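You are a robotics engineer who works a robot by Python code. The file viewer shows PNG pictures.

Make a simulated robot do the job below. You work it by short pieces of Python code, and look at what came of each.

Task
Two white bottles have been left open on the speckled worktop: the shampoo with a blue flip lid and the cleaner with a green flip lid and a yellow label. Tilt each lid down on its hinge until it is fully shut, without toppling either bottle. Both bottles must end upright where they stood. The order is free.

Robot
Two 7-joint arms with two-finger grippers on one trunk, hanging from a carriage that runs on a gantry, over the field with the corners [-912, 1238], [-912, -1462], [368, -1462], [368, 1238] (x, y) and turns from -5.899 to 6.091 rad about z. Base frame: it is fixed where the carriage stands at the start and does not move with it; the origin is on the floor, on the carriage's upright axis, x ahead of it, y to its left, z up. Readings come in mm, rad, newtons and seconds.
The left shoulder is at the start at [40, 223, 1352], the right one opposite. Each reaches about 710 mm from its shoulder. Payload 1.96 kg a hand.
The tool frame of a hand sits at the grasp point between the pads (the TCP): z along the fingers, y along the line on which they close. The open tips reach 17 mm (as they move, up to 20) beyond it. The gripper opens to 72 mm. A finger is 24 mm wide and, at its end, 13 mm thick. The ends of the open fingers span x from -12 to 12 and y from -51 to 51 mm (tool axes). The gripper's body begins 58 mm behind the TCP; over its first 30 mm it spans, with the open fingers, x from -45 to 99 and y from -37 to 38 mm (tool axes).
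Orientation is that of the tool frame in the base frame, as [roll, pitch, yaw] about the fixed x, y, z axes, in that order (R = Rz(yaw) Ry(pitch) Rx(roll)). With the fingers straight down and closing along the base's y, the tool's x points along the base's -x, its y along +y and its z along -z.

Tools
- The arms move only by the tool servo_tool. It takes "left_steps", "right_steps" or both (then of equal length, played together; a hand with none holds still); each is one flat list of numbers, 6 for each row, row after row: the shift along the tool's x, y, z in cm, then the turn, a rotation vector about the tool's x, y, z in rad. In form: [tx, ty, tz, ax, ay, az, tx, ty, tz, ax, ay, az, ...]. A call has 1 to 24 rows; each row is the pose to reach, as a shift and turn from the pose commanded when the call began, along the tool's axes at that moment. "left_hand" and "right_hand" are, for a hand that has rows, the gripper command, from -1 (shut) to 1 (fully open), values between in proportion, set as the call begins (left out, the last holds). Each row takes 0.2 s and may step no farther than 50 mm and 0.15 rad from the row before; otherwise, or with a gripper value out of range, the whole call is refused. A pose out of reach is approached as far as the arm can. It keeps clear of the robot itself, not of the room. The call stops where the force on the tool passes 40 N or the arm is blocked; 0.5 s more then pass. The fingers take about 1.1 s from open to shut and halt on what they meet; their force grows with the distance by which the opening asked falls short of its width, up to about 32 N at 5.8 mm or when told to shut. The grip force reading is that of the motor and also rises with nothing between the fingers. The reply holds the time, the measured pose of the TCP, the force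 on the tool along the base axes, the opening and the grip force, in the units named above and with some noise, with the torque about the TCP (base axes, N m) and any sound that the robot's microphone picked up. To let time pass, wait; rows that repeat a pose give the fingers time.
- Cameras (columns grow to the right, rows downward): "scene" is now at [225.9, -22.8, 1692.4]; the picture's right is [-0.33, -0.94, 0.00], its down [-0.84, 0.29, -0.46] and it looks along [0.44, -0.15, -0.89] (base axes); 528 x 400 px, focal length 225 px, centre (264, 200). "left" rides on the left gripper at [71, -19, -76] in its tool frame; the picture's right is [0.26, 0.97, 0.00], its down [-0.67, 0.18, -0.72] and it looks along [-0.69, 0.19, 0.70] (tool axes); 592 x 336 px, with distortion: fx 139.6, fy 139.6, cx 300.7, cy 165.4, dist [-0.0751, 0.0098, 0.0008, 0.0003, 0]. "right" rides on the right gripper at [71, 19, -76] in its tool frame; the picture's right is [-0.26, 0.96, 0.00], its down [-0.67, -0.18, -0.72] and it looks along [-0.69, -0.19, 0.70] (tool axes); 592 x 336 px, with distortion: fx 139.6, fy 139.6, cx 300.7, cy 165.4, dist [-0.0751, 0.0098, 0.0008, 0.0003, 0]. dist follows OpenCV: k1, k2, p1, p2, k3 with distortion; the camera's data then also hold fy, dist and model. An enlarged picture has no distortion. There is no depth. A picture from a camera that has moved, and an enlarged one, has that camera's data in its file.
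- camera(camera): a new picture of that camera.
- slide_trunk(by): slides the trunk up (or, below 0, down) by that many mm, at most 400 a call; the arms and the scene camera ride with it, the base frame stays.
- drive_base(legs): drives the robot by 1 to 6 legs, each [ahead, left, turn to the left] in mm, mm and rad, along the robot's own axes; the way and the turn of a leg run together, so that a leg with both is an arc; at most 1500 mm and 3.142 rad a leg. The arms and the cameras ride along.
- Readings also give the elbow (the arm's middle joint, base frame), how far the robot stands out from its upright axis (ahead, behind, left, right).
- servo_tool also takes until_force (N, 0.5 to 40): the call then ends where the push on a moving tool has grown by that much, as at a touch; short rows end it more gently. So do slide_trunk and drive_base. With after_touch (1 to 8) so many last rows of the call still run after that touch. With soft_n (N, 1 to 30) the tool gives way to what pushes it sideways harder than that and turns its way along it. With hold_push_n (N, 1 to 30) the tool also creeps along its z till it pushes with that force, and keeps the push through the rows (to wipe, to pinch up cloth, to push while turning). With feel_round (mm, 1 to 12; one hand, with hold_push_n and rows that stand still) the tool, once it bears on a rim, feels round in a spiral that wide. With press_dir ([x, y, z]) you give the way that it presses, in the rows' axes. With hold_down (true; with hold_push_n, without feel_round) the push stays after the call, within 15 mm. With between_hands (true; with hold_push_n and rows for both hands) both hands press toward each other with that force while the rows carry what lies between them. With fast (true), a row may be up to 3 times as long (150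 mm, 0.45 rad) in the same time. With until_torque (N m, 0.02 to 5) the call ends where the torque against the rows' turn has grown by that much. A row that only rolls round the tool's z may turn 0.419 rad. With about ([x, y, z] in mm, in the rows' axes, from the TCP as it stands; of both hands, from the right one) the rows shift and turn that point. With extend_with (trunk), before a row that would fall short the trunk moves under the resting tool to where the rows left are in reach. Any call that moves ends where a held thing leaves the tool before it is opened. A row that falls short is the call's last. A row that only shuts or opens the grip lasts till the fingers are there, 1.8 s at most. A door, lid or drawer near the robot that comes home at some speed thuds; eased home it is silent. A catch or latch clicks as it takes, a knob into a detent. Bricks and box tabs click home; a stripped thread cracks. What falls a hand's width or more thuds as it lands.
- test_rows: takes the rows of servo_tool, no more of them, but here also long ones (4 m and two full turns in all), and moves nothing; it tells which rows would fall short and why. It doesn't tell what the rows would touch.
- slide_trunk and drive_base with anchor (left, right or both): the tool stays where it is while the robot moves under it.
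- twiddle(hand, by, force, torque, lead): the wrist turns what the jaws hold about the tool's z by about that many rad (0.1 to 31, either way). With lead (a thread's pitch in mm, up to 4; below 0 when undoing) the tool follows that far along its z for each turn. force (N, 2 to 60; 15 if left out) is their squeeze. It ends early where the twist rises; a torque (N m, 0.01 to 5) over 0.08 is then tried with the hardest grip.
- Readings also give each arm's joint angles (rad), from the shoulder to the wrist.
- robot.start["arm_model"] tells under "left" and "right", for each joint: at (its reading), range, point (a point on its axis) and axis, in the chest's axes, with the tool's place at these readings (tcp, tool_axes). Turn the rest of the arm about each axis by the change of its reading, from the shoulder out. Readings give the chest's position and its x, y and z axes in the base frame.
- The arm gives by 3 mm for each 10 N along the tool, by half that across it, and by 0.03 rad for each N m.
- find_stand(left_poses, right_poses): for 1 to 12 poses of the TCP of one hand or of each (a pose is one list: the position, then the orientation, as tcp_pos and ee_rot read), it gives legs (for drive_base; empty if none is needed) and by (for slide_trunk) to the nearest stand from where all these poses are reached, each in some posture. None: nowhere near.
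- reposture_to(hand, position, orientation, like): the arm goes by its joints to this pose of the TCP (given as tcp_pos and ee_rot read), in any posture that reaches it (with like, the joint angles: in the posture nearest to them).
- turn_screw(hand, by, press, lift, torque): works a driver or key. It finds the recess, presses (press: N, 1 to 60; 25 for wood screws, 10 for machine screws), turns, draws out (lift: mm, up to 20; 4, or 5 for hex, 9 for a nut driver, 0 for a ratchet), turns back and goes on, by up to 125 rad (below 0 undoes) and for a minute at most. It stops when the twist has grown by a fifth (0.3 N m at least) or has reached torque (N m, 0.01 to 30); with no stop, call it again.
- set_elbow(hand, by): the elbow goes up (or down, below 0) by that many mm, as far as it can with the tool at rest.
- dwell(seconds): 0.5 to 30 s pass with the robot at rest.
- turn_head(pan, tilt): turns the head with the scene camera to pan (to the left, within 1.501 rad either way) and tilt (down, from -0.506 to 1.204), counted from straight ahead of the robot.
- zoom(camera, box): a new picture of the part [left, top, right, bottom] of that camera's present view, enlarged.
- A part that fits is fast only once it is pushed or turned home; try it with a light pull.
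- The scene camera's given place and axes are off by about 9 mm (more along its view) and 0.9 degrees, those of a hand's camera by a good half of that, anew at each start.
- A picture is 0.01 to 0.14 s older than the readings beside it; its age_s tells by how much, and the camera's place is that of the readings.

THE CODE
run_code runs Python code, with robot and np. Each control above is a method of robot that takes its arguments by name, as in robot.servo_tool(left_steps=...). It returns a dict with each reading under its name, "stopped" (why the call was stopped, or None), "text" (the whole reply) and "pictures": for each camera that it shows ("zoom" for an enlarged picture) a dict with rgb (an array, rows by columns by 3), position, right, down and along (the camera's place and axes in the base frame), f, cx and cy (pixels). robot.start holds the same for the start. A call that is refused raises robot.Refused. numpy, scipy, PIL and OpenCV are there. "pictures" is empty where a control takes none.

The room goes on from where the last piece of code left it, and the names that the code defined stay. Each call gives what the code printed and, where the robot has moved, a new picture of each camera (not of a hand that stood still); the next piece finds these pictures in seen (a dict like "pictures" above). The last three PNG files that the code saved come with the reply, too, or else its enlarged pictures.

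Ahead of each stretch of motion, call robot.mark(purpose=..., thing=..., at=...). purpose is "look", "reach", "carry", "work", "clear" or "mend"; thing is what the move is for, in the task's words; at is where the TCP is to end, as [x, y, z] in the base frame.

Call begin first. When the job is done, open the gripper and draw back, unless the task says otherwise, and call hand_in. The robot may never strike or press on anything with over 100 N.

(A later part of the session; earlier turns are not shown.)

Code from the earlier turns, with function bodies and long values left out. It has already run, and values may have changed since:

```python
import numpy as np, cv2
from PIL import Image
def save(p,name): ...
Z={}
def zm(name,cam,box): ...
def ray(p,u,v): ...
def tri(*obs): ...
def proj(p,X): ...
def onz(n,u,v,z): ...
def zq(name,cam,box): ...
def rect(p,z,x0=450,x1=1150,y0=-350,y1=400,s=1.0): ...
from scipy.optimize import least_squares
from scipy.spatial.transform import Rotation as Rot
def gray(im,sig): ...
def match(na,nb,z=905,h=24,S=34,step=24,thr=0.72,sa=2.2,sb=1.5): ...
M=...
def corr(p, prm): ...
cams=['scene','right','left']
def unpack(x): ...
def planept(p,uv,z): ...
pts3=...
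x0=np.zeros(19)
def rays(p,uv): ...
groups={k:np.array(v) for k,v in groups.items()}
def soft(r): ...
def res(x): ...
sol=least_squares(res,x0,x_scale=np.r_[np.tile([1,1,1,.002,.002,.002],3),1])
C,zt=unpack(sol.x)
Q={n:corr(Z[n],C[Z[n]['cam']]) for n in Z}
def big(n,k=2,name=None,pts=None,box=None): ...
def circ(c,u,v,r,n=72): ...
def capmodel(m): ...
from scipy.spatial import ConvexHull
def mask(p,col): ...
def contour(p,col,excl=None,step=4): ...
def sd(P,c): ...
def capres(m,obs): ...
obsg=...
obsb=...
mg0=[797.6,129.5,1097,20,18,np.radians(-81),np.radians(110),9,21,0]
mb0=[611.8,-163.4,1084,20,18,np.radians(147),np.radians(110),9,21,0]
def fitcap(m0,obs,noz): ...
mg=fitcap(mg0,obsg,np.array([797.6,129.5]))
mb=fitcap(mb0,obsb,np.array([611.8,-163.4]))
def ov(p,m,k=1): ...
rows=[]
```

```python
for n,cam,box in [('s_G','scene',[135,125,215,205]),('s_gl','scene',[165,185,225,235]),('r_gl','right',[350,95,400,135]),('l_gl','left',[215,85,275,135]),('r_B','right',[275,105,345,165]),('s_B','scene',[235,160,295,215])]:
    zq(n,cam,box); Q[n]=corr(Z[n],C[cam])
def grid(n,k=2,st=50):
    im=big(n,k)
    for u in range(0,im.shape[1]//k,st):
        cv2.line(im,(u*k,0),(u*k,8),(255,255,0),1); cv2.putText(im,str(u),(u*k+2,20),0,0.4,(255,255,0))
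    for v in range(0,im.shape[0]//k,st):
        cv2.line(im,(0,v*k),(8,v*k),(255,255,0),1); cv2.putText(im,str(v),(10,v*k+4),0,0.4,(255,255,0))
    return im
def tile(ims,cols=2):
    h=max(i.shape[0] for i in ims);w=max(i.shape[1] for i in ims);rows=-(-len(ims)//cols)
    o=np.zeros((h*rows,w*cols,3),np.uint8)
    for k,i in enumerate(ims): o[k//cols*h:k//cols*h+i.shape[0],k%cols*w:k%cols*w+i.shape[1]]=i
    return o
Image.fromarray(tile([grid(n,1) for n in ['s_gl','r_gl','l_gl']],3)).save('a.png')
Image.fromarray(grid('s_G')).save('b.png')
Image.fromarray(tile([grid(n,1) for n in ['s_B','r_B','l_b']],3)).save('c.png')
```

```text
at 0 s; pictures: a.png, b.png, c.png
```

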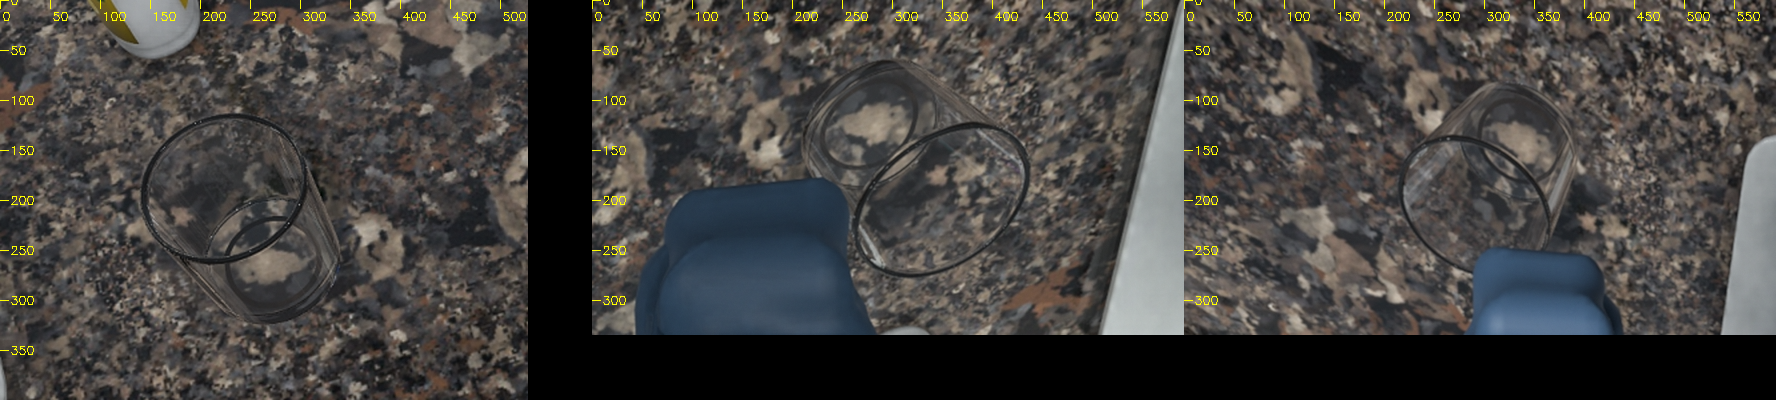

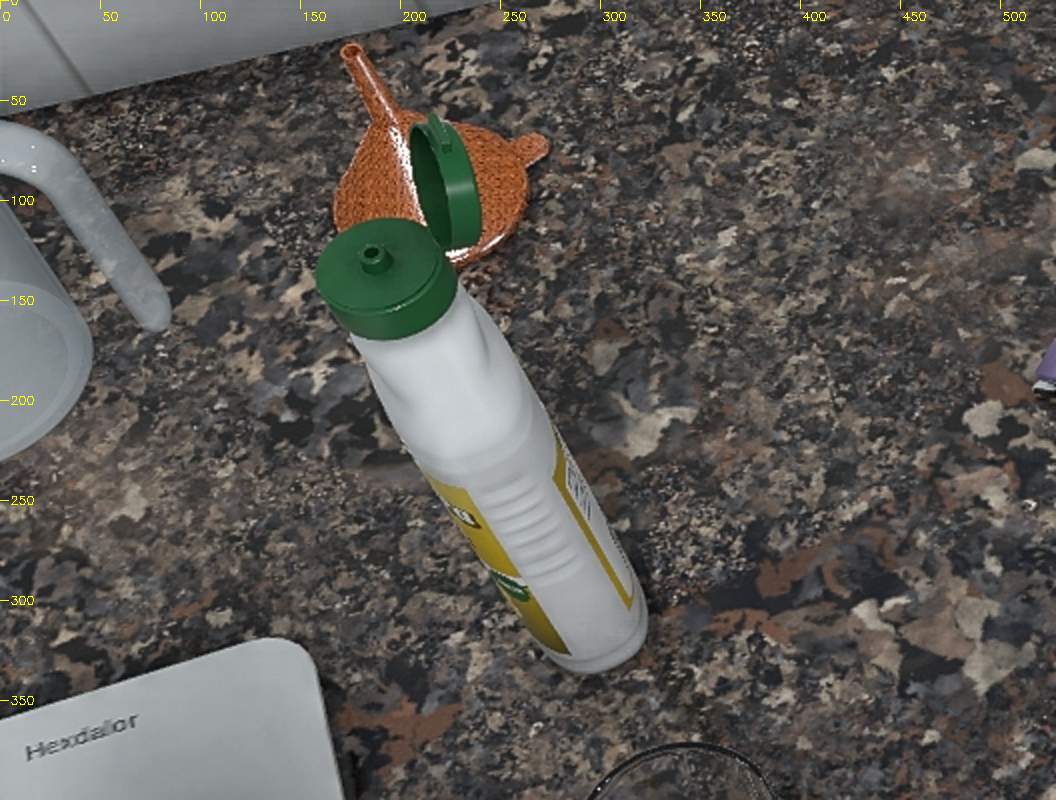

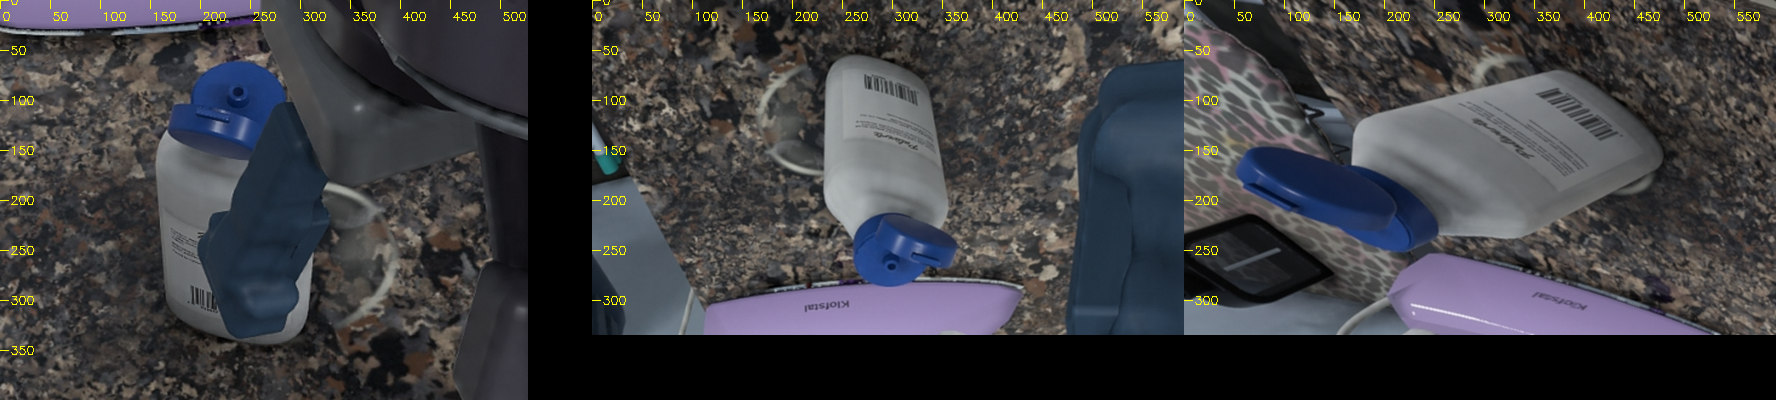

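```python
print('glass rim',tri((Q['s_gl'],224,188),(Q['r_gl'],349,199),(Q['l_gl'],292,205)))
gl=tri((Q['s_gl'],224,188),(Q['r_gl'],349,199),(Q['l_gl'],292,205))[0]
print(np.linalg.norm(onz(Q['s_gl'],142,192,gl[2])-gl))
print('iron handle',tri((Q['s_all'],335,58),(Q['r_all'],202,288),(Q['l_all'],250,245)))
def body(m,w,t,z,n=3.0):
    e=np.array([np.cos(m[5]),np.sin(m[5]),0]);a=np.cross([0,0,1],e);s=np.linspace(0,2*np.pi,60,endpoint=False)
    f=lambda c:np.sign(c)*np.abs(c)**(2/n)
    return np.array([m[0],m[1],z])+np.outer(f(np.cos(s))*t/2,e)+np.outer(f(np.sin(s))*w/2,a)
cols=[(255,0,0),(255,255,0),(0,255,0),(0,255,255),(255,0,255)]
def bo(n,m,w,t,zs,k=1): return big(n,k,pts=[(body(m,w,t,z),c) for z,c in zip(zs,cols)])
Image.fromarray(tile([bo(n,mb,76,44,[892,990,1040],2)[:, 200:800] if n!='l_b' else bo(n,mb,76,44,[892,990,1040],2)[:, 300:1000] for n in ['s_B','r_B','l_b']],3)).save('c.png')
Image.fromarray(tile([bo(n,mg,76,42,[892,990,1040],2)[:, 200:800] for n in ['s_G','r_g']],2)).save('b.png')
```

```text
glass rim (array([623.4,  96.4, 974.2]), [1.6, 0.6, 1.0])
36.240584984241075
iron handle (array([ 839.2, -179.8, 1038.4]), [0.7, 0.8, 0.5])
at 0 s; pictures: b.png
```

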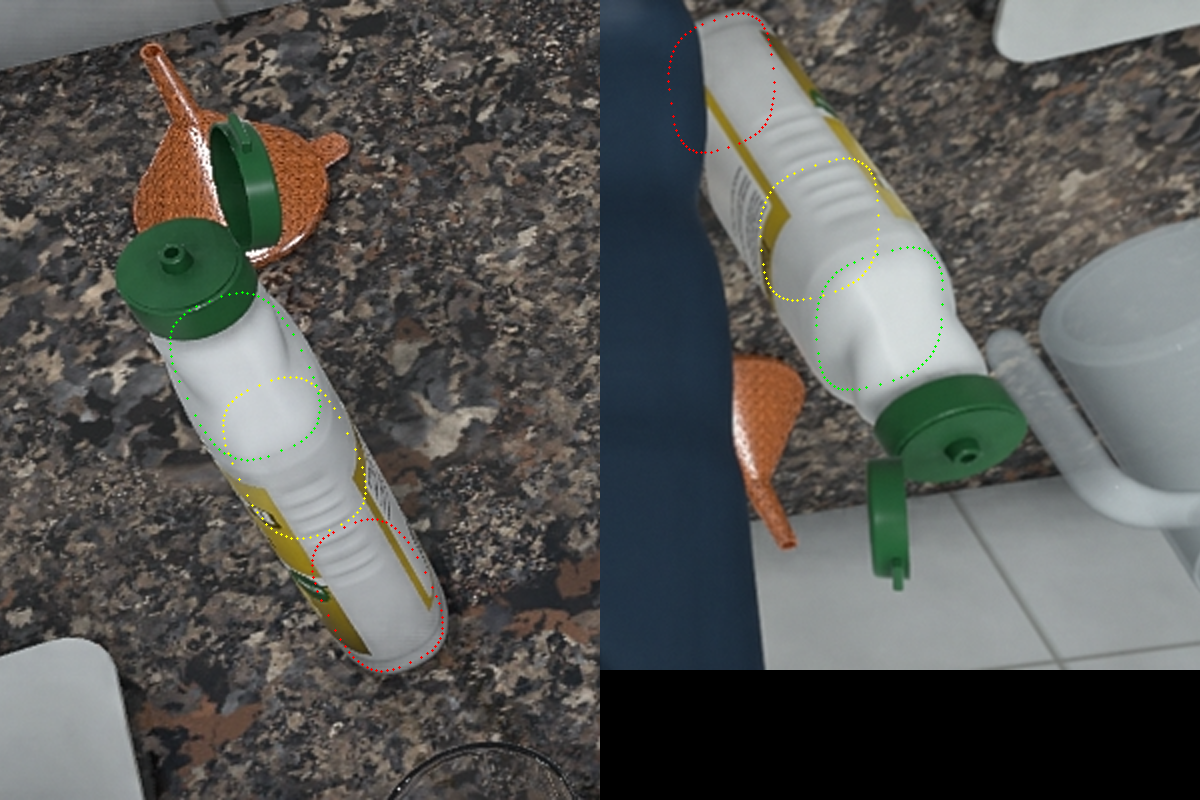

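View /workdir/runs/start0/c.png

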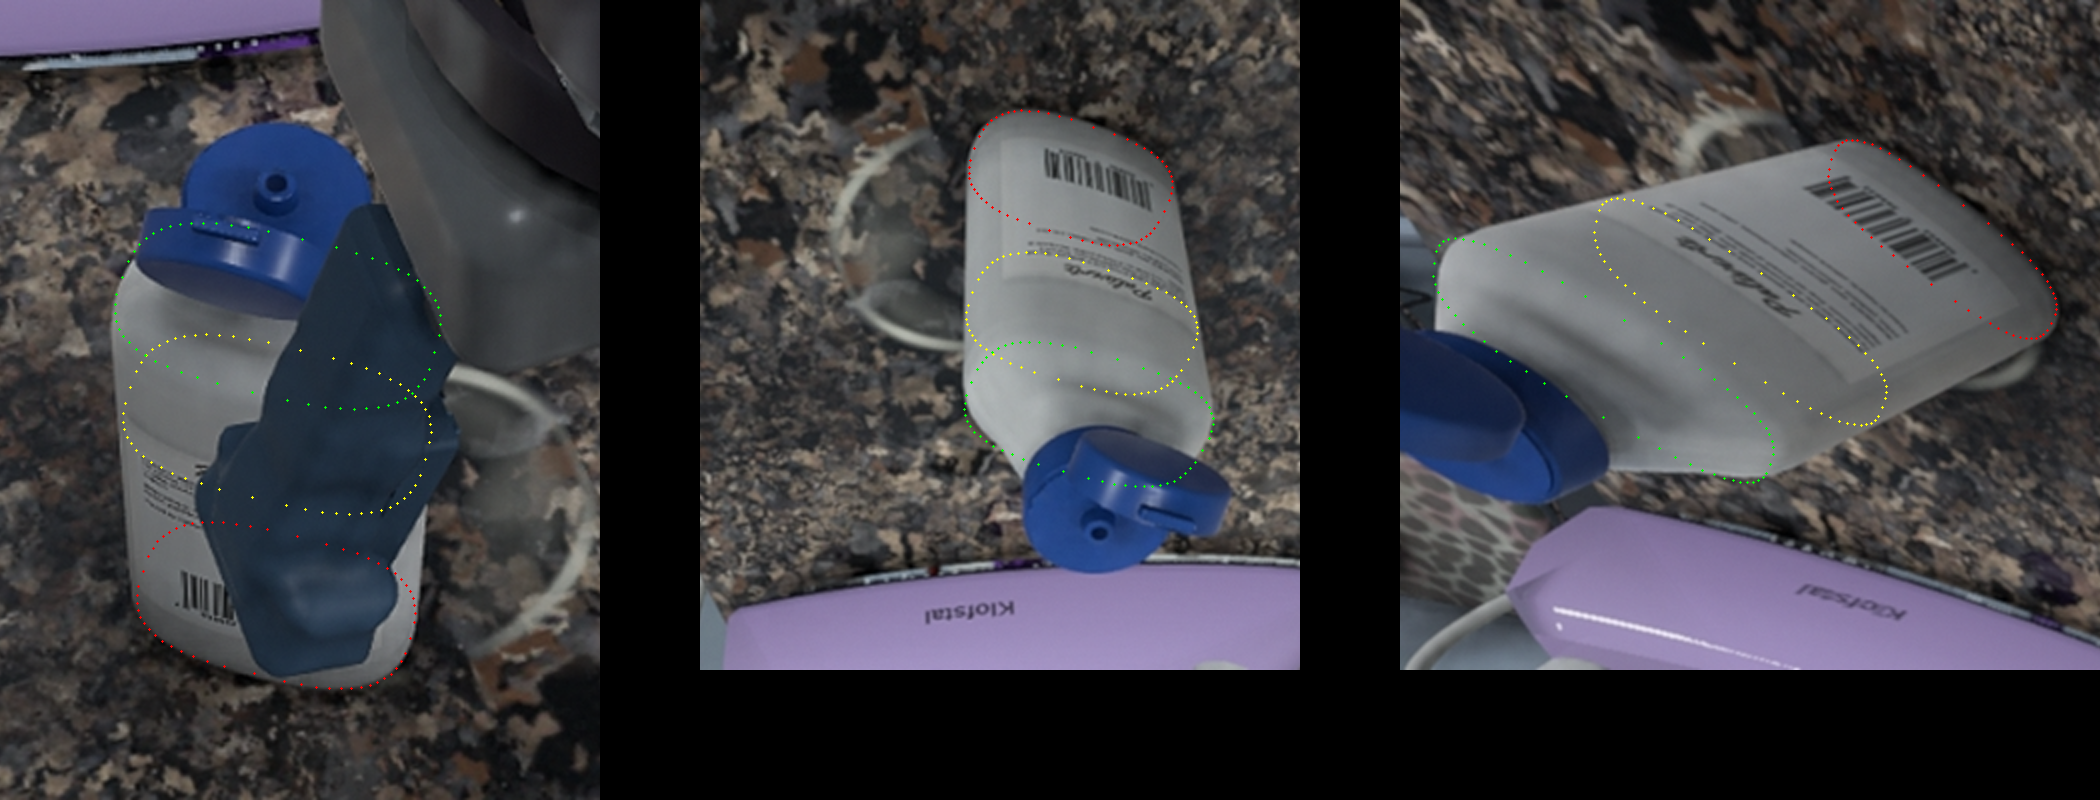

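```python
AM=robot.start['arm_model']
def fk(side,q,full=False):
    a=AM[side];T=np.eye(4);pts=[]
    for i in range(7):
        p=np.array(a['point'][i]);ax=np.array(a['axis'][i]);ax=ax/np.linalg.norm(ax)
        pts.append((T@np.r_[p,1])[:3])
        R=Rot.from_rotvec(ax*(q[i]-a['at'][i])).as_matrix();Ti=np.eye(4);Ti[:3,:3]=R;Ti[:3,3]=p-R@p;T=T@Ti
    P=(T@np.r_[a['tcp'],1])[:3];R=T[:3,:3]@np.array(a['tool_axes']).T
    return (P,R,np.array(pts)) if full else (P,R)
def ik(side,P,R,chest,q0,w=0.02):
    rg=np.array(AM[side]['range']);q0=np.clip(q0,rg[:,0]+1e-3,rg[:,1]-1e-3)
    def f(q):
        p,r=fk(side,q);return np.r_[(p+chest-P)/5,Rot.from_matrix(R.T@r).as_rotvec()*40,w*(q-q0)]
    s=least_squares(f,q0,bounds=(rg[:,0],rg[:,1]),max_nfev=60)
    return s.x,np.linalg.norm(s.fun[:6])
def Rhold(psi,t,camtop):
    psi,t=np.radians([psi,t]);z=np.array([np.cos(t)*np.cos(psi),np.cos(t)*np.sin(psi),-np.sin(t)]);x=np.array([np.sin(t)*np.cos(psi),np.sin(t)*np.sin(psi),np.cos(t)])
    if not camtop:x=-x
    return np.c_[x,np.cross(z,x),z]
def Rdown(yaw): return Rhold(yaw,90,False)
def eul(R): return Rot.from_matrix(R).as_euler('xyz')
hd=lambda a:np.array([np.cos(np.radians(a)),np.sin(np.radians(a)),0])
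G=np.array([795.5,129,0]);B=np.array([610,-163.2,0]);up=np.array([0,0,1.])
poses={'Lhold_top':('left',G-12*hd(11)+1010*up,Rhold(11,15,True)),
'Lhold_bot':('left',G-12*hd(11)+1025*up,Rhold(11,25,False)),
'Rpush':('right',G+1135*up,Rdown(11)),
'Rhold_bot':('right',B-12*hd(55)+1010*up,Rhold(55,20,False)),
'Rhold_top':('right',B-12*hd(55)+1010*up,Rhold(55,15,True)),
'Lpush55':('left',B+1125*up,Rdown(55)),'Lpush-35':('left',B+1125*up,Rdown(-35))}
for ch in [(200,-100,1250),(250,-50,1250),(300,0,1250),(250,-50,1350),(250,-100,1150)]:
    print(ch)
    for k,(s,P,R) in poses.items():
        q,e=ik(s,P,R,np.array(ch),np.array(AM[s]['at']))
        print('  ',k,np.round(q,2),round(e,2),np.round(fk(s,q,True)[2][3]+ch))
```

```text
(200, -100, 1250)
   Lhold_top [ 1.78 -0.4  -0.24  1.47  0.55  0.73 -2.27] 0.0 [ 483.   27. 1274.]
   Lhold_bot [ 1.99 -0.16  0.01  1.54  0.35  0.63  0.41] 0.0 [ 487.   81. 1328.]
   Rpush [ 1.98 -0.4   0.7   0.66  0.31 -0.8   0.05] 32.44 [ 462. -204. 1322.]
   Rhold_bot [ 1.68  0.75  0.57  2.03 -0.59  0.22 -1.79] 0.0 [ 442. -490. 1249.]
   Rhold_top [ 1.27  0.95  1.1   2.01 -0.37  0.11  1.13] 0.0 [ 399. -521. 1187.]
   Lpush55 [ 2.27 -0.4   0.82  1.09  0.82 -1.01  1.04] 0.2 [ 430.    2. 1384.]
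   Lpush-35 [ 2.27 -0.4   0.82  1.09  0.82 -1.01 -0.53] 0.2 [ 430.    2. 1384.]
(250, -50, 1250)
   Lhold_top [ 1.85 -0.4   0.09  1.64  0.91  0.82 -2.18] 0.0 [ 527.   69. 1290.]
   Lhold_bot [ 2.05 -0.38  0.08  1.75  0.59  0.66  0.75] 0.0 [ 516.   74. 1338.]
   Rpush [ 2.05 -0.4   0.64  0.74  0.3  -0.94  0.11] 22.39 [ 507. -156. 1339.]
   Rhold_bot [ 1.72  1.03  0.45  2.21 -0.58  0.11 -2.01] 0.0 [ 436. -490. 1247.]
   Rhold_top [ 1.4   1.16  0.81  2.18 -0.49  0.01  1.02] 0.0 [ 407. -504. 1211.]
   Lpush55 [ 2.25 -0.4   1.11  1.18  1.03 -0.83  1.08] 2.58 [ 477.   48. 1384.]
   Lpush-35 [ 2.25 -0.4   1.11  1.18  1.03 -0.83 -0.49] 2.58 [ 477.   48. 1384.]
(300, 0, 1250)
   Lhold_top [ 1.81 -0.4   0.38  1.71  1.34  0.84 -2.02] 0.0 [ 575.  111. 1282.]
   Lhold_bot [ 2.06 -0.4   0.37  1.86  0.98  0.67  0.93] 0.0 [ 560.  112. 1339.]
   Rpush [ 2.15 -0.4   0.64  0.86  0.39 -1.03  0.09] 12.97 [ 547. -106. 1359.]
   Rhold_bot [ 1.97  1.41  0.19  2.33 -0.39 -0.09 -2.21] 0.0 [ 395. -479. 1243.]
   Rhold_top [ 1.71  1.41  0.39  2.28 -0.49 -0.17  0.9 ] 0.0 [ 395. -478. 1232.]
   Lpush55 [ 2.24 -0.4   1.29  1.3   1.03 -0.7   1.25] 6.43 [ 525.   96. 1387.]
   Lpush-35 [ 2.24 -0.4   1.29  1.3   1.03 -0.7  -0.32] 6.43 [ 525.   96. 1387.]
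(250, -50, 1350)
   Lhold_top [ 1.43 -0.4  -0.07  1.24  0.9   0.81 -2.21] 0.0 [ 525.   73. 1290.]
   Lhold_bot [ 1.66 -0.32  0.06  1.43  0.67  0.75  0.7 ] 0.0 [ 539.   90. 1345.]
   Rpush [ 1.82 -0.4   0.78  0.73  0.56 -0.67 -0.17] 22.7 [ 520. -153. 1389.]
   Rhold_bot [ 1.31  0.8   0.51  1.83 -0.86  0.04 -2.01] 0.0 [ 469. -450. 1277.]
   Rhold_top [ 0.65  1.03  1.46  1.83 -0.39 -0.18  0.85] 0.0 [ 383. -482. 1223.]
   Lpush55 [ 1.76 -0.4   1.35  1.01  1.36 -0.29  0.82] 2.54 [ 516.   46. 1387.]
   Lpush-35 [ 1.76 -0.4   1.35  1.01  1.36 -0.29 -0.75] 2.54 [ 516.   46. 1387.]
(250, -100, 1150)
   Lhold_top [ 2.25 -0.4  -0.06  1.94  0.52  0.8  -2.31] 0.0 [ 494.   22. 1280.]
   Lhold_bot [ 2.42 -0.21  0.03  1.95  0.31  0.59  0.46] 0.0 [ 479.   68. 1323.]
   Rpush [ 2.21 -0.4   0.68  0.71  0.14 -1.04  0.31] 29.13 [ 490. -205. 1272.]
   Rhold_bot [ 2.07  0.98  0.57  2.44 -0.3   0.35 -1.7 ] 0.0 [ 439. -531. 1205.]
   Rhold_top [ 1.3   1.21  1.41  2.43 -0.04  0.31  1.25] 0.0 [ 402. -557. 1114.]
   Lpush55 [ 2.64 -0.33  0.84  1.29  0.54 -1.24  1.31] 0.0 [ 422.   19. 1351.]
   Lpush-35 [ 2.72 -0.37  0.61  1.33 -0.12 -1.25  0.2 ] 0.0 [ 408.   14. 1357.]
at 0 s; pictures: none, as the robot has not moved
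```

```python
def Rz(a): return Rot.from_euler('z',a).as_matrix()
def ikb(side,P,R,st,q0,w=0.02):
    # st: x,y,heading,chest z
    Rb=Rz(st[2]);return ik(side,Rb.T@(P-np.array([st[0],st[1],st[3]])),Rb.T@R,np.zeros(3),q0,w)
def ikm(side,P,R,st,q0):
    rg=np.array(AM[side]['range']);q0=np.clip(q0,rg[:,0]+1e-3,rg[:,1]-1e-3);Rb=Rz(st[2]);P=Rb.T@(P-np.array([st[0],st[1],st[3]]));R=Rb.T@R
    def f(q):
        p,r=fk(side,q);mar=np.minimum(q-rg[:,0],rg[:,1]-q)
        return np.r_[(p-P)/2,Rot.from_matrix(R.T@r).as_rotvec()*100,0.05*(q-q0),np.maximum(0,0.5-mar)]
    s=least_squares(f,q0,bounds=(rg[:,0],rg[:,1]),max_nfev=80)
    return s.x,np.linalg.norm(s.fun[:6]),np.minimum(s.x-rg[:,0],rg[:,1]-s.x).min()
def rep(st,lst):
    print(st)
    for k,s,P,R in lst:
        q,e,mar=ikm(s,P,R,st,np.array(AM[s]['at']))
        print('  ',k,np.round(q,2),'err',round(e,2),'mar',round(mar,2),np.round(Rz(st[2])@fk(s,q,True)[2][3]+[st[0],st[1],st[3]]))
LB=[('top','right',B-12*hd(55)+1010*up,Rhold(55,15,True)),('bot','right',B-12*hd(55)+1010*up,Rhold(55,20,False)),('push','left',B+1125*up,Rdown(-35))]
LG=[('top','right',G-12*hd(11)+1010*up,Rhold(11,15,True)),('push','left',G-50*hd(101)+1140*up,Rdown(-79))]
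for st in [(170,-200,0,1250),(170,-250,0.2,1250),(170,-300,0.3,1250),(170,-200,0,1350)]: rep(st,LB)
for st in [(330,100,0,1250),(330,130,0,1250),(330,200,-0.2,1250),(350,130,0,1350)]: rep(st,LG)
```

```text
(170, -200, 0, 1250)
   top [ 1.11  0.61  1.37  1.81 -0.22  0.28  1.15] err 0.0 mar 0.7 [ 413. -551. 1144.]
   bot [ 1.68  0.33  0.63  1.81 -0.56  0.43 -1.5 ] err 0.0 mar 0.7 [ 463. -491. 1255.]
   push [ 2.24 -0.11  0.84  1.26  0.98 -0.87 -0.8 ] err 0.0 mar 0.29 [ 423.  -27. 1394.]
(170, -250, 0.2, 1250)
   top [ 1.14  0.68  1.27  1.9  -0.4   0.47  1.14] err 0.0 mar 0.61 [ 474. -561. 1150.]
   bot [ 1.7   0.38  0.57  1.9  -0.63  0.64 -1.5 ] err 0.0 mar 0.61 [ 514. -491. 1259.]
   push [ 2.22 -0.28  0.73  1.08  0.86 -1.01 -0.92] err 0.01 mar 0.12 [ 386.  -71. 1382.]
(170, -300, 0.3, 1250)
   top [ 1.07  0.62  1.34  1.87 -0.43  0.58  1.1 ] err 0.0 mar 0.64 [ 500. -568. 1136.]
   bot [ 1.78  0.21  0.46  1.87 -0.63  0.81 -1.28] err 0.0 mar 0.61 [ 532. -465. 1280.]
   push [ 2.23 -0.31  0.62  1.05  0.71 -1.08 -0.94] err 0.01 mar 0.09 [ 368. -105. 1380.]
(170, -200, 0, 1350)
   top [ 0.83  0.48  1.44  1.45 -0.32  0.04  0.98] err 0.0 mar 0.88 [ 388. -518. 1183.]
   bot [ 1.34  0.23  0.61  1.45 -0.7   0.33 -1.58] err 0.0 mar 0.64 [ 455. -468. 1268.]
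   push [ 1.96 -0.08  0.89  1.25  0.99 -0.59 -0.81] err 0.0 mar 0.32 [ 455.  -20. 1433.]
(330, 100, 0, 1250)
   top [ 1.27  0.13  0.94  1.67 -0.97  1.32  1.17] err 0.0 mar 0.5 [ 615. -134. 1158.]
   push [ 2.23 -0.4   0.41  0.92  0.27 -1.23 -1.08] err 0.67 mar 0.0 [ 572.  211. 1374.]
(330, 130, 0, 1250)
   top [ 1.38  0.19  0.82  1.76 -0.97  1.33  1.29] err 0.0 mar 0.5 [ 621. -122. 1182.]
   push [ 2.22 -0.4   0.48  0.92  0.31 -1.19 -1.08] err 8.17 mar 0.0 [ 572.  239. 1373.]
(330, 200, -0.2, 1250)
   top [ 1.06  0.37  1.26  1.76 -0.75  0.94  0.98] err 0.0 mar 0.71 [ 523. -138. 1119.]
   push [ 2.17 -0.4   0.3   0.83  0.01 -1.28 -0.7 ] err 3.36 mar 0.0 [ 598.  261. 1362.]
(350, 130, 0, 1350)
   top [ 0.39  0.19  1.73  1.44 -0.98  0.52  0.44] err 0.0 mar 0.48 [ 494. -115. 1111.]
   push [ 1.96 -0.4   0.72  0.91  0.83 -0.86 -1.44] err 4.87 mar 0.0 [ 613.  234. 1420.]
at 0 s; pictures: none, as the robot has not moved
```

```python
import itertools,time
def score(st,lst,q0s):
    out=[];qs=[]
    for (k,s,P,R),q0 in zip(lst,q0s):
        q,e,mar=ikm(s,P,R,st,q0); out.append(mar-e*0.1);qs.append(q)
    return out,qs
qR=np.array([0.9,0.4,1.3,1.6,-0.6,0.5,1.0]);qL=np.array([2.1,-0.1,0.8,1.2,0.8,-0.9,-0.8])
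t=time.time();R_=[]
for st in itertools.product([355],[-20,30,80,130],[-0.3,-0.15,0,0.15],[1250,1350]):
    o,qs=score(st,LG,[qR,qL]);R_.append((min(o),st,np.round(o,2),np.round(qs[0],2),np.round(qs[1],2)))
R_.sort(key=lambda r:-r[0])
for r in R_[:14]:print(r[1:])
R_=[]
LB2=[LB[0],('push','left',B+1125*up+10*hd(-35),Rdown(-35))]
for st in itertools.product([120,170,220],[-150,-200,-250],[-0.1,0,0.1],[1350]):
    o,qs=score(st,LB2,[qR,qL]);R_.append((min(o),st,np.round(o,2),np.round(qs[0],2),np.round(qs[1],2)))
R_.sort(key=lambda r:-r[0])
for r in R_[:27]:print(r[1:])
print(time.time()-t)
```

```text
((355, 130, -0.3, 1250), array([0.46, 0.41]), array([ 0.87,  0.06,  1.37,  1.6 , -0.84,  0.93,  0.7 ]), array([ 2.3 ,  0.01,  0.79,  1.35,  0.98, -0.87, -1.35]))
((355, 130, -0.3, 1350), array([0.38, 0.46]), array([ 0.62, -0.02,  1.42,  1.21, -0.8 ,  0.57,  0.74]), array([ 2.04,  0.06,  0.85,  1.37,  0.97, -0.59, -1.33]))
((355, 80, -0.15, 1250), array([0.36, 0.36]), array([ 1.11, -0.04,  1.08,  1.54, -0.98,  1.21,  0.96]), array([ 2.29, -0.04,  0.8 ,  1.3 ,  0.98, -0.89, -1.48]))
((355, 80, -0.15, 1350), array([0.31, 0.41]), array([ 0.62, -0.09,  1.36,  1.12, -0.95,  0.69,  0.76]), array([ 2.02,  0.  ,  0.87,  1.32,  0.98, -0.6 , -1.47]))
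((355, 30, 0, 1250), array([0.32, 0.29]), array([ 1.33, -0.08,  1.02,  1.57, -0.36,  1.47,  1.72]), array([ 2.26, -0.11,  0.79,  1.21,  0.98, -0.93, -1.63]))
((355, 80, -0.3, 1250), array([0.27, 0.52]), array([ 0.87, -0.13,  1.32,  1.43, -0.85,  0.97,  0.74]), array([ 2.44,  0.12,  0.62,  1.58,  0.76, -0.86, -1.26]))
((355, 30, 0, 1350), array([0.23, 0.34]), array([ 0.79, -0.17,  1.08,  1.02, -0.99,  1.01,  1.05]), array([ 2.  , -0.07,  0.86,  1.23,  0.99, -0.64, -1.62]))
((355, 130, -0.15, 1350), array([0.5 , 0.21]), array([ 0.65,  0.1 ,  1.35,  1.32, -0.97,  0.69,  0.74]), array([ 1.97, -0.19,  0.84,  1.09,  0.99, -0.71, -1.46]))
((355, 30, -0.15, 1250), array([0.2, 0.5]), array([ 1.08, -0.2 ,  1.12,  1.37, -0.82,  1.23,  1.08]), array([ 2.37,  0.1 ,  0.7 ,  1.48,  0.87, -0.86, -1.46]))
((355, -20, 0.15, 1250), array([0.32, 0.19]), array([ 1.28, -0.08,  1.12,  1.5 , -0.16,  1.55,  1.85]), array([ 2.24, -0.21,  0.73,  1.08,  0.95, -1.02, -1.77]))
((355, 80, -0.3, 1350), array([0.18, 0.53]), array([ 0.61, -0.22,  1.36,  0.99, -0.81,  0.6 ,  0.81]), array([ 2.21,  0.13,  0.6 ,  1.61,  0.67, -0.6 , -1.2 ]))
((355, -20, 0.15, 1350), array([0.18, 0.24]), array([ 0.92, -0.22,  0.95,  0.98, -0.78,  1.26,  1.41]), array([ 1.97, -0.16,  0.82,  1.08,  0.99, -0.71, -1.79]))
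((355, 130, -0.15, 1250), array([0.49, 0.17]), array([ 0.53,  0.13,  1.72,  1.72, -0.97,  0.78,  0.22]), array([ 2.24, -0.23,  0.75,  1.08,  0.95, -1.01, -1.43]))
((355, -20, 0, 1250), array([0.17, 0.44]), array([ 1.22, -0.23,  1.11,  1.34, -0.36,  1.41,  1.61]), array([ 2.3 ,  0.04,  0.76,  1.34,  0.97, -0.88, -1.68]))
((220, -250, -0.1, 1350), array([0.65, 0.61]), array([ 0.9 ,  0.25,  1.2 ,  1.45, -0.45,  0.2 ,  1.03]), array([ 2.17,  0.21,  0.74,  1.8 ,  0.79, -0.43, -0.57]))
((170, -250, -0.1, 1350), array([0.57, 0.54]), array([ 0.94,  0.17,  1.25,  1.23, -0.36,  0.07,  1.13]), array([ 2.1 ,  0.14,  0.7 ,  1.52,  0.8 , -0.56, -0.71]))
((220, -250, 0, 1350), array([0.75, 0.5 ]), array([ 0.89,  0.35,  1.2 ,  1.53, -0.52,  0.25,  1.  ]), array([ 2.11,  0.1 ,  0.81,  1.66,  0.83, -0.48, -0.64]))
((220, -200, -0.1, 1350), array([0.81, 0.5 ]), array([ 0.93,  0.41,  1.17,  1.55, -0.47,  0.14,  1.02]), array([ 2.08,  0.1 ,  0.88,  1.66,  0.9 , -0.45, -0.54]))
((120, -250, -0.1, 1350), array([0.47, 0.46]), array([ 0.88,  0.06,  1.51,  0.93, -0.16, -0.14,  1.03]), array([ 1.94,  0.06,  0.75,  1.12,  0.97, -0.67, -0.97]))
((170, -250, 0, 1350), array([0.7 , 0.44]), array([ 0.93,  0.3 ,  1.25,  1.34, -0.42,  0.14,  1.11]), array([ 1.98,  0.04,  0.86,  1.32,  0.98, -0.56, -0.88]))
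((170, -200, -0.1, 1350), array([0.73, 0.44]), array([ 0.97,  0.33,  1.23,  1.34, -0.39,  0.02,  1.13]), array([ 1.99,  0.04,  0.87,  1.35,  0.98, -0.55, -0.75]))
((220, -250, 0.1, 1350), array([0.85, 0.41]), array([ 0.87,  0.45,  1.19,  1.61, -0.6 ,  0.3 ,  0.96]), array([ 2.01,  0.01,  0.95,  1.5 ,  0.99, -0.48, -0.79]))
((220, -200, 0, 1350), array([0.88, 0.39]), array([ 0.91,  0.51,  1.17,  1.63, -0.55,  0.18,  0.99]), array([ 2.01, -0.01,  0.97,  1.5 ,  0.99, -0.47, -0.66]))
((220, -150, -0.1, 1350), array([0.9 , 0.36]), array([ 0.96,  0.56,  1.15,  1.61, -0.48,  0.05,  1.03]), array([ 2.  , -0.05,  0.98,  1.47,  1.  , -0.49, -0.56]))
((120, -200, -0.1, 1350), array([0.61, 0.29]), array([ 0.99,  0.21,  1.28,  1.05, -0.32, -0.13,  1.22]), array([ 1.9 , -0.11,  0.73,  0.94,  0.98, -0.76, -0.93]))
((170, -200, 0, 1350), array([0.85, 0.28]), array([ 0.96,  0.45,  1.22,  1.44, -0.45,  0.08,  1.11]), array([ 1.95, -0.13,  0.87,  1.16,  1.  , -0.63, -0.84]))
((170, -250, 0.1, 1350), array([0.81, 0.27]), array([ 0.92,  0.41,  1.25,  1.44, -0.49,  0.2 ,  1.09]), array([ 1.94, -0.13,  0.85,  1.13,  1.  , -0.64, -0.97]))
((120, -250, 0, 1350), array([0.6 , 0.27]), array([ 0.96,  0.2 ,  1.31,  1.08, -0.34, -0.01,  1.2 ]), array([ 1.88, -0.14,  0.69,  0.89,  0.97, -0.79, -1.05]))
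((170, -150, -0.1, 1350), array([0.87, 0.26]), array([ 1.  ,  0.47,  1.2 ,  1.4 , -0.41, -0.05,  1.14]), array([ 1.94, -0.14,  0.87,  1.15,  1.  , -0.63, -0.74]))
((220, -200, 0.1, 1350), array([0.81, 0.25]), array([ 0.88,  0.61,  1.16,  1.71, -0.63,  0.22,  0.95]), array([ 1.98, -0.15,  0.99,  1.35,  1.02, -0.53, -0.75]))
((220, -150, 0, 1350), array([0.82, 0.21]), array([ 0.93,  0.67,  1.14,  1.69, -0.56,  0.09,  0.99]), array([ 1.97, -0.19,  0.99,  1.31,  1.02, -0.54, -0.64]))
((170, -200, 0.1, 1350), array([0.94, 0.09]), array([ 0.94,  0.57,  1.22,  1.53, -0.52,  0.13,  1.09]), array([ 1.91, -0.31,  0.81,  0.96,  0.98, -0.74, -0.91]))
((120, -150, -0.1, 1350), array([0.75, 0.09]), array([ 1.01,  0.35,  1.26,  1.13, -0.34, -0.19,  1.23]), array([ 1.9 , -0.31,  0.49,  0.83,  0.67, -0.96, -0.64]))
((120, -200, 0, 1350), array([0.76, 0.09]), array([ 0.98,  0.36,  1.28,  1.19, -0.37, -0.05,  1.21]), array([ 1.9 , -0.31,  0.48,  0.83,  0.66, -0.97, -0.73]))
((120, -250, 0.1, 1350), array([0.74, 0.07]), array([ 0.96,  0.34,  1.3 ,  1.21, -0.4 ,  0.06,  1.2 ]), array([ 1.89, -0.33,  0.41,  0.8 ,  0.57, -1.01, -0.77]))
((170, -150, 0, 1350), array([0.99, 0.07]), array([ 0.98,  0.59,  1.19,  1.5 , -0.47, -0.  ,  1.12]), array([ 1.91, -0.33,  0.8 ,  0.94,  0.98, -0.76, -0.8 ]))
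((220, -150, 0.1, 1350), array([0.75, 0.06]), array([ 0.89,  0.77,  1.13,  1.76, -0.64,  0.12,  0.95]), array([ 1.96, -0.35,  0.97,  1.14,  1.02, -0.62, -0.73]))
((120, -150, 0, 1350), array([ 0.9 , -0.56]), array([ 1.  ,  0.49,  1.25,  1.26, -0.4 , -0.12,  1.22]), array([ 1.89, -0.4 ,  0.42,  0.78,  0.48, -1.01, -0.53]))
((120, -200, 0.1, 1350), array([ 0.89, -0.56]), array([ 0.98,  0.49,  1.25,  1.32, -0.44,  0.02,  1.21]), array([ 1.89, -0.4 ,  0.41,  0.78,  0.47, -1.01, -0.63]))
((170, -150, 0.1, 1350), array([ 0.92, -0.64]), array([ 0.95,  0.71,  1.18,  1.59, -0.55,  0.04,  1.09]), array([ 1.9 , -0.4 ,  0.83,  0.9 ,  0.94, -0.75, -0.83]))
((120, -150, 0.1, 1350), array([ 0.94, -1.72]), array([ 1.03,  0.61,  1.14,  1.37, -0.52, -0.04,  1.26]), array([ 1.89, -0.4 ,  0.61,  0.81,  0.63, -0.87, -0.69]))
30.580482959747314
at 0 s; pictures: none, as the robot has not moved
```

```python
S0={c:corr(robot.start['pictures'][c],C[c]) for c in cams}
print('black thing',tri((S0['right'],229,178),(S0['left'],88,121)))
print('blue thing',tri((S0['right'],166,186),(S0['scene'],460,95)))
print('counter corner',onz(S0['right'],263,102,888), 'edge',onz(Q['s_all'],300,290,888))
print('jug rim',tri((Q['r_g'],485,258),(S0['scene'],94,139)))
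print('socket',tri((S0['right'],274,216),(S0['left'],121,187)))
LG2=[('top','left',G-12*hd(11)+1010*up,Rhold(11,15,True)),('push','right',G+10*hd(101)+1135*up,Rdown(101))]
qLh=qR*np.array([1,1,-1,1,-1,1,-1]);qRp=qL*np.array([1,1,-1,1,-1,1,-1])
R_=[]
for st in itertools.product([355],[-140,-90,-40,10,60],[0.15,0.3,0.45,0.6],[1350]):
    o,qs=score(st,LG2,[qLh,qRp]);R_.append((min(o),st,np.round(o,2),np.round(qs[0],2),np.round(qs[1],2)))
R_.sort(key=lambda r:-r[0])
for r in R_[:12]:print(r[1:])
```

```text
black thing (array([1068.4, -974.1,  659. ]), [2.0, 2.0])
blue thing (array([ 1179.5, -2065.5,   491.4]), [14.0, 14.0])
counter corner [ 490.3 -310.8  888. ] edge [519.6 -10.9 888. ]
jug rim (array([1017.8,  383.8, 1017.7]), [1.1, 1.1])
socket (array([1131.1, -519.4, 1024.6]), [2.4, 2.4])
((355, -90, 0.6, 1350), array([-2.73, -0.  ]), array([ 0.6 , -0.4 , -2.16,  0.03,  0.77, -0.24, -1.47]), array([ 1.73, -0.4 , -0.82,  0.43, -1.41, -0.68,  0.38]))
((355, -140, 0.45, 1350), array([-2.78, -1.66]), array([ 0.27, -0.4 , -2.57,  1.04,  0.72,  0.14, -0.66]), array([ 1.51, -0.4 , -0.09,  0.04, -0.7 , -1.35, -0.21]))
((355, -140, 0.6, 1350), array([-2.84,  0.03]), array([ 0.49, -0.4 , -2.57,  0.51,  0.65, -0.11, -0.92]), array([ 1.74, -0.37, -0.13,  0.46, -0.57, -1.22, -0.27]))
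((355, -40, 0.45, 1350), array([-3.23, -0.17]), array([ 0.52, -0.4 , -2.1 ,  0.03,  0.91, -0.36, -1.58]), array([ 1.68, -0.4 , -0.76,  0.26, -1.47, -0.77,  0.4 ]))
((355, -40, 0.6, 1350), array([-3.3 ,  0.44]), array([ 0.56, -0.4 , -2.47,  0.03,  0.77, -0.39, -1.27]), array([ 2.02,  0.04,  0.77,  1.29,  0.92, -0.64, -1.46]))
((355, -40, 0.3, 1350), array([-3.49, -0.56]), array([ 0.48, -0.4 , -1.7 ,  0.03,  1.07, -0.25, -1.84]), array([ 1.52, -0.4 , -0.16,  0.03, -1.09, -1.37,  0.03]))
((355, 10, 0.3, 1350), array([-3.5 , -0.23]), array([ 0.46, -0.4 , -2.1 ,  0.03,  1.  , -0.51, -1.62]), array([ 1.55, -0.35, -0.39,  0.03, -1.47, -1.19,  0.35]))
((355, -90, 0.3, 1350), array([-3.57, -2.4 ]), array([ 0.14, -0.4 , -2.57,  1.19,  0.74,  0.06, -0.59]), array([ 1.51, -0.4 , -0.11,  0.03, -0.97, -1.29, -0.1 ]))
((355, 10, 0.15, 1350), array([-3.59, -1.4 ]), array([ 0.44, -0.4 , -1.79,  0.03,  1.16, -0.45, -1.83]), array([ 1.52, -0.4 , -0.16,  0.03, -1.23, -1.32,  0.02]))
((355, -140, 0.3, 1350), array([-2.27, -3.62]), array([ 0.12, -0.4 , -2.57,  1.37,  0.67,  0.22, -0.48]), array([ 1.88, -0.4 ,  0.8 ,  0.81,  0.69, -0.71, -1.47]))
((355, -90, 0.15, 1350), array([-3.03, -3.64]), array([-0.01, -0.4 , -2.57,  1.5 ,  0.66,  0.15, -0.41]), array([ 1.86, -0.4 ,  1.01,  0.86,  0.88, -0.56, -1.69]))
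((355, 60, 0.15, 1350), array([-3.64, -0.27]), array([ 0.43, -0.4 , -2.13,  0.03,  1.06, -0.68, -1.65]), array([ 1.55, -0.39, -0.38,  0.03, -1.47, -1.2 ,  0.24]))
at 0 s; pictures: none, as the robot has not moved
```

```python
qLh=qR*np.array([1,1,1,1,1,1,-1]);qRp=qL*np.array([1,1,1,1,1,1,-1])
R_=[]
for st in itertools.product([355],[-90,-40,10,60,110],[0.15,0.3,0.45,0.6],[1350]):
    o,qs=score(st,LG2,[qLh,qRp]);R_.append((min(o),st,np.round(o,2),np.round(qs[0],2),np.round(qs[1],2)))
R_.sort(key=lambda r:-r[0])
for r in R_[:12]:print(r[1:])
st1=(220,-245,0,1352)
def wfk(side,q,st):
    p,r,pts=fk(side,q,True);Rb=Rz(st[2]);c=np.array([st[0],st[1],st[3]]);return Rb@p+c,Rb@r,pts@Rb.T+c
RhB=Rhold(55,15,True);PhB=B-12*hd(55)+1010*up
q1,e,mar=ikm('right',PhB-100*RhB[:,2],RhB,st1,qR);print(q1,e,mar)
qa=np.array(AM['right']['at']);Rp=None
for s in np.linspace(0,1,11):
    p,r,pts=wfk('right',qa+(q1-qa)*s,st1)
    print(np.round(p),np.round(r[:,2],2),np.round(r[:,0],2),np.round(pts[3]),0 if Rp is None else np.round(Rot.from_matrix(r@Rp.T).as_rotvec(),2));Rp=r
print(Rot.from_matrix(RhB@Rdown(0).T).as_rotvec())
```

```text
((355, -40, 0.6, 1350), array([0.37, 0.46]), array([ 0.66, -0.04,  1.45,  1.11, -0.77,  0.59,  0.83]), array([ 2.  ,  0.05,  0.81,  1.27,  0.97, -0.62, -1.5 ]))
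((355, 10, 0.45, 1350), array([0.35, 0.41]), array([ 0.62, -0.05,  1.41,  1.12, -0.98,  0.7 ,  0.74]), array([ 2.  ,  0.01,  0.85,  1.3 ,  0.98, -0.6 , -1.58]))
((355, 60, 0.3, 1350), array([0.25, 0.37]), array([ 0.38, -0.15,  1.73,  1.1 , -1.1 ,  0.5 ,  0.4 ]), array([ 2.  , -0.03,  0.88,  1.3 ,  0.99, -0.6 , -1.68]))
((355, 10, 0.6, 1350), array([0.21, 0.5 ]), array([ 0.64, -0.19,  1.36,  0.99, -0.83,  0.65,  0.85]), array([ 2.22,  0.09,  0.5 ,  1.61,  0.56, -0.62, -1.26]))
((355, -90, 0.6, 1350), array([0.48, 0.21]), array([ 0.58,  0.08,  1.69,  1.19, -0.64,  0.45,  0.71]), array([ 1.95, -0.19,  0.62,  0.97,  0.82, -0.86, -1.42]))
((355, -40, 0.45, 1350), array([0.49, 0.18]), array([ 0.5 ,  0.09,  1.7 ,  1.27, -0.86,  0.53,  0.58]), array([ 1.94, -0.22,  0.74,  0.98,  0.94, -0.79, -1.58]))
((355, 60, 0.45, 1350), array([0.17, 0.49]), array([ 0.69, -0.23,  1.2 ,  0.95, -0.98,  0.86,  0.92]), array([ 2.19,  0.09,  0.61,  1.59,  0.67, -0.6 , -1.41]))
((355, 10, 0.3, 1350), array([0.42, 0.15]), array([ 0.34,  0.02,  1.85,  1.29, -1.01,  0.47,  0.35]), array([ 1.95, -0.25,  0.81,  1.  ,  0.98, -0.75, -1.69]))
((355, 110, 0.15, 1350), array([0.12, 0.33]), array([ 0.26, -0.28,  1.95,  1.03, -1.16,  0.32,  0.24]), array([ 2.  , -0.08,  0.89,  1.27,  0.99, -0.6 , -1.8 ]))
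((355, 60, 0.15, 1350), array([0.3 , 0.11]), array([ 0.2 , -0.1 ,  2.03,  1.28, -1.1 ,  0.34,  0.17]), array([ 1.95, -0.29,  0.83,  1.01,  0.98, -0.74, -1.79]))
((355, 110, 0.3, 1350), array([0.11, 0.49]), array([ 0.82, -0.29,  0.95,  0.93, -0.96,  1.2 ,  1.2 ]), array([ 2.14,  0.09,  0.71,  1.56,  0.78, -0.58, -1.58]))
((355, 60, 0.6, 1350), array([0.04, 0.5 ]), array([ 0.66, -0.36,  1.18,  0.81, -0.83,  0.76,  1.01]), array([ 2.36,  0.1 ,  0.28,  1.82,  0.31, -0.56, -1.2 ]))
[ 0.8857  0.7108  1.1054  1.9454 -0.6354  0.2379  0.8098] 1.6928284639202997e-05 0.5678530587917421
[ 622. -382. 1346.] [-0.  0. -1.] [-1.  0.  0.] [ 395. -480. 1576.] 0
[ 633. -359. 1280.] [-0.06  0.1  -0.99] [-1.   -0.04  0.05] [ 432. -494. 1548.] [0.1  0.05 0.04]
[ 630. -330. 1220.] [-0.11  0.23 -0.97] [-0.99 -0.05  0.1 ] [ 462. -509. 1514.] [ 0.14  0.06 -0.  ]
[ 617. -297. 1169.] [-0.16  0.4  -0.9 ] [-0.99 -0.02  0.17] [ 485. -523. 1474.] [ 0.16  0.07 -0.05]
[ 597. -263. 1131.] [-0.19  0.56 -0.8 ] [-0.97  0.04  0.25] [ 500. -538. 1432.] [ 0.18  0.09 -0.1 ]
[ 578. -234. 1106.] [-0.17  0.72 -0.67] [-0.92  0.13  0.38] [ 506. -552. 1387.] [ 0.17  0.11 -0.15]
[ 563. -212. 1091.] [-0.11  0.85 -0.52] [-0.82  0.23  0.53] [ 503. -566. 1344.] [ 0.16  0.14 -0.19]
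[ 554. -201. 1082.] [ 0.02  0.92 -0.38] [-0.65  0.3   0.7 ] [ 492. -580. 1302.] [ 0.15  0.17 -0.22]
[ 551. -204. 1072.] [ 0.18  0.94 -0.28] [-0.42  0.33  0.84] [ 473. -593. 1265.] [ 0.13  0.2  -0.25]
[ 551. -221. 1057.] [ 0.37  0.9  -0.23] [-0.14  0.3   0.94] [ 448. -606. 1233.] [ 0.11  0.21 -0.26]
[ 548. -252. 1036.] [ 0.55  0.79 -0.26] [0.15 0.21 0.97] [ 418. -619. 1207.] [ 0.1   0.23 -0.28]
[ 1.3878  0.7225 -1.8086]
at 0 s; pictures: none, as the robot has not moved
```

```python
robot.mark(purpose='reach',thing='shampoo bottle',at=list(map(float,PhB)))
last=robot.drive_base(legs=[[220,-243,0]])
print(last['text'])
```

```text
time: 2.2
left_tcp_pos: [674.4, -3.8, 1302.0]
left_ee_rot: [-3.141, 0.0, -3.137]
left_force: [0.5, -0.2, 0.5]
left_wrist_torque: [-0.01, -0.01, -0.02]
left_grip_width: 72.0
left_grasp_force: 0.1
left_joint angles: [2.587, 0.003, -0.047, 1.428, -0.056, -1.159, 0.009]
left_elbow: [412.6, -15.0, 1558.0]
right_tcp_pos: [614.1, -375.2, 1345.8]
right_ee_rot: [3.139, -0.001, -3.138]
right_force: [0.6, 0.0, -0.5]
right_wrist_torque: [-0.02, 0.0, -0.01]
right_grip_width: 72.0
right_grasp_force: 0.1
right_joint angles: [2.686, 0.108, 0.642, 1.531, 0.923, -1.129, -0.312]
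right_elbow: [389.4, -474.4, 1577.1]
trunk travel left (down, up): [-675.0, 165.0]
robot x, y, heading: [211.6, -240.0, 0.005]
stands out: [507.0, 94.0, 286.0, 300.0]
chest position: [211.8, -240.9, 1352.5]
chest axes: [[1.0, 0.0032, 0.0], [-0.0032, 1.0, 0.0001], [0.0, -0.0001, 1.0]]
head pan, tilt: [-0.335, 1.089]
at 2 s; pictures: scene, right, left
```

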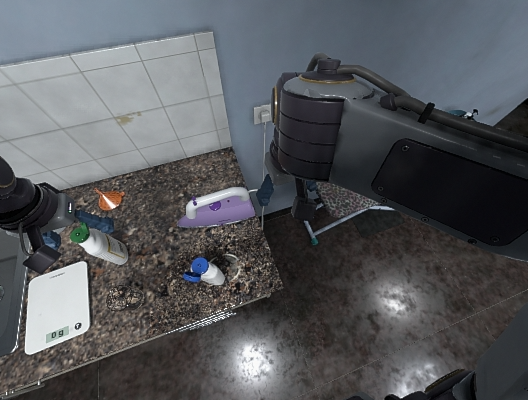

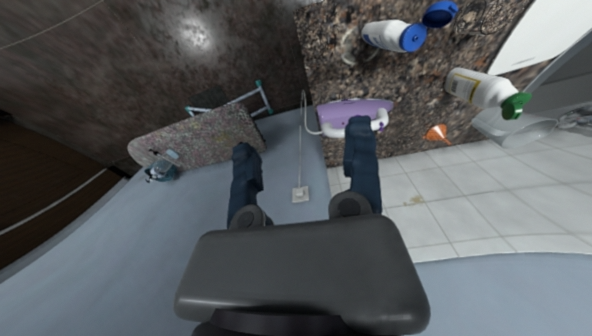

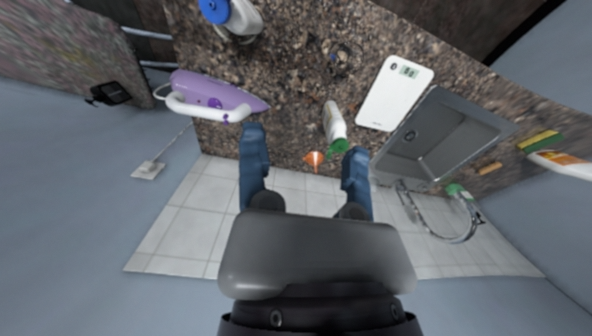

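```python
for n,cam,box in [('s2_b','scene',[175,245,235,295]),('r2_b','right',[385,0,470,60]),('l2_b','left',[185,0,275,50]),('s2_g','scene',[62,212,135,270]),('r2_g','right',[480,75,545,130]),('l2_g','left',[310,125,365,165]),
                  ('s2_all','scene',[60,150,290,330]),('r2_all','right',[290,0,500,170]),('l2_all','left',[180,0,420,150])]:
    zq(n,cam,box); Q[n]=corr(Z[n],C[cam])
Image.fromarray(tile([ov(n,m) for n,m in [('s2_b',mb),('r2_b',mb),('l2_b',mb),('s2_g',mg),('r2_g',mg),('l2_g',mg)]],3)).save('m2.png')
Image.fromarray(tile([rect(Q[n],888) for n in ['s2_all','r2_all','l2_all']],3)).save('rect_2.png')
```

```text
at 2 s; pictures: m2.png
```

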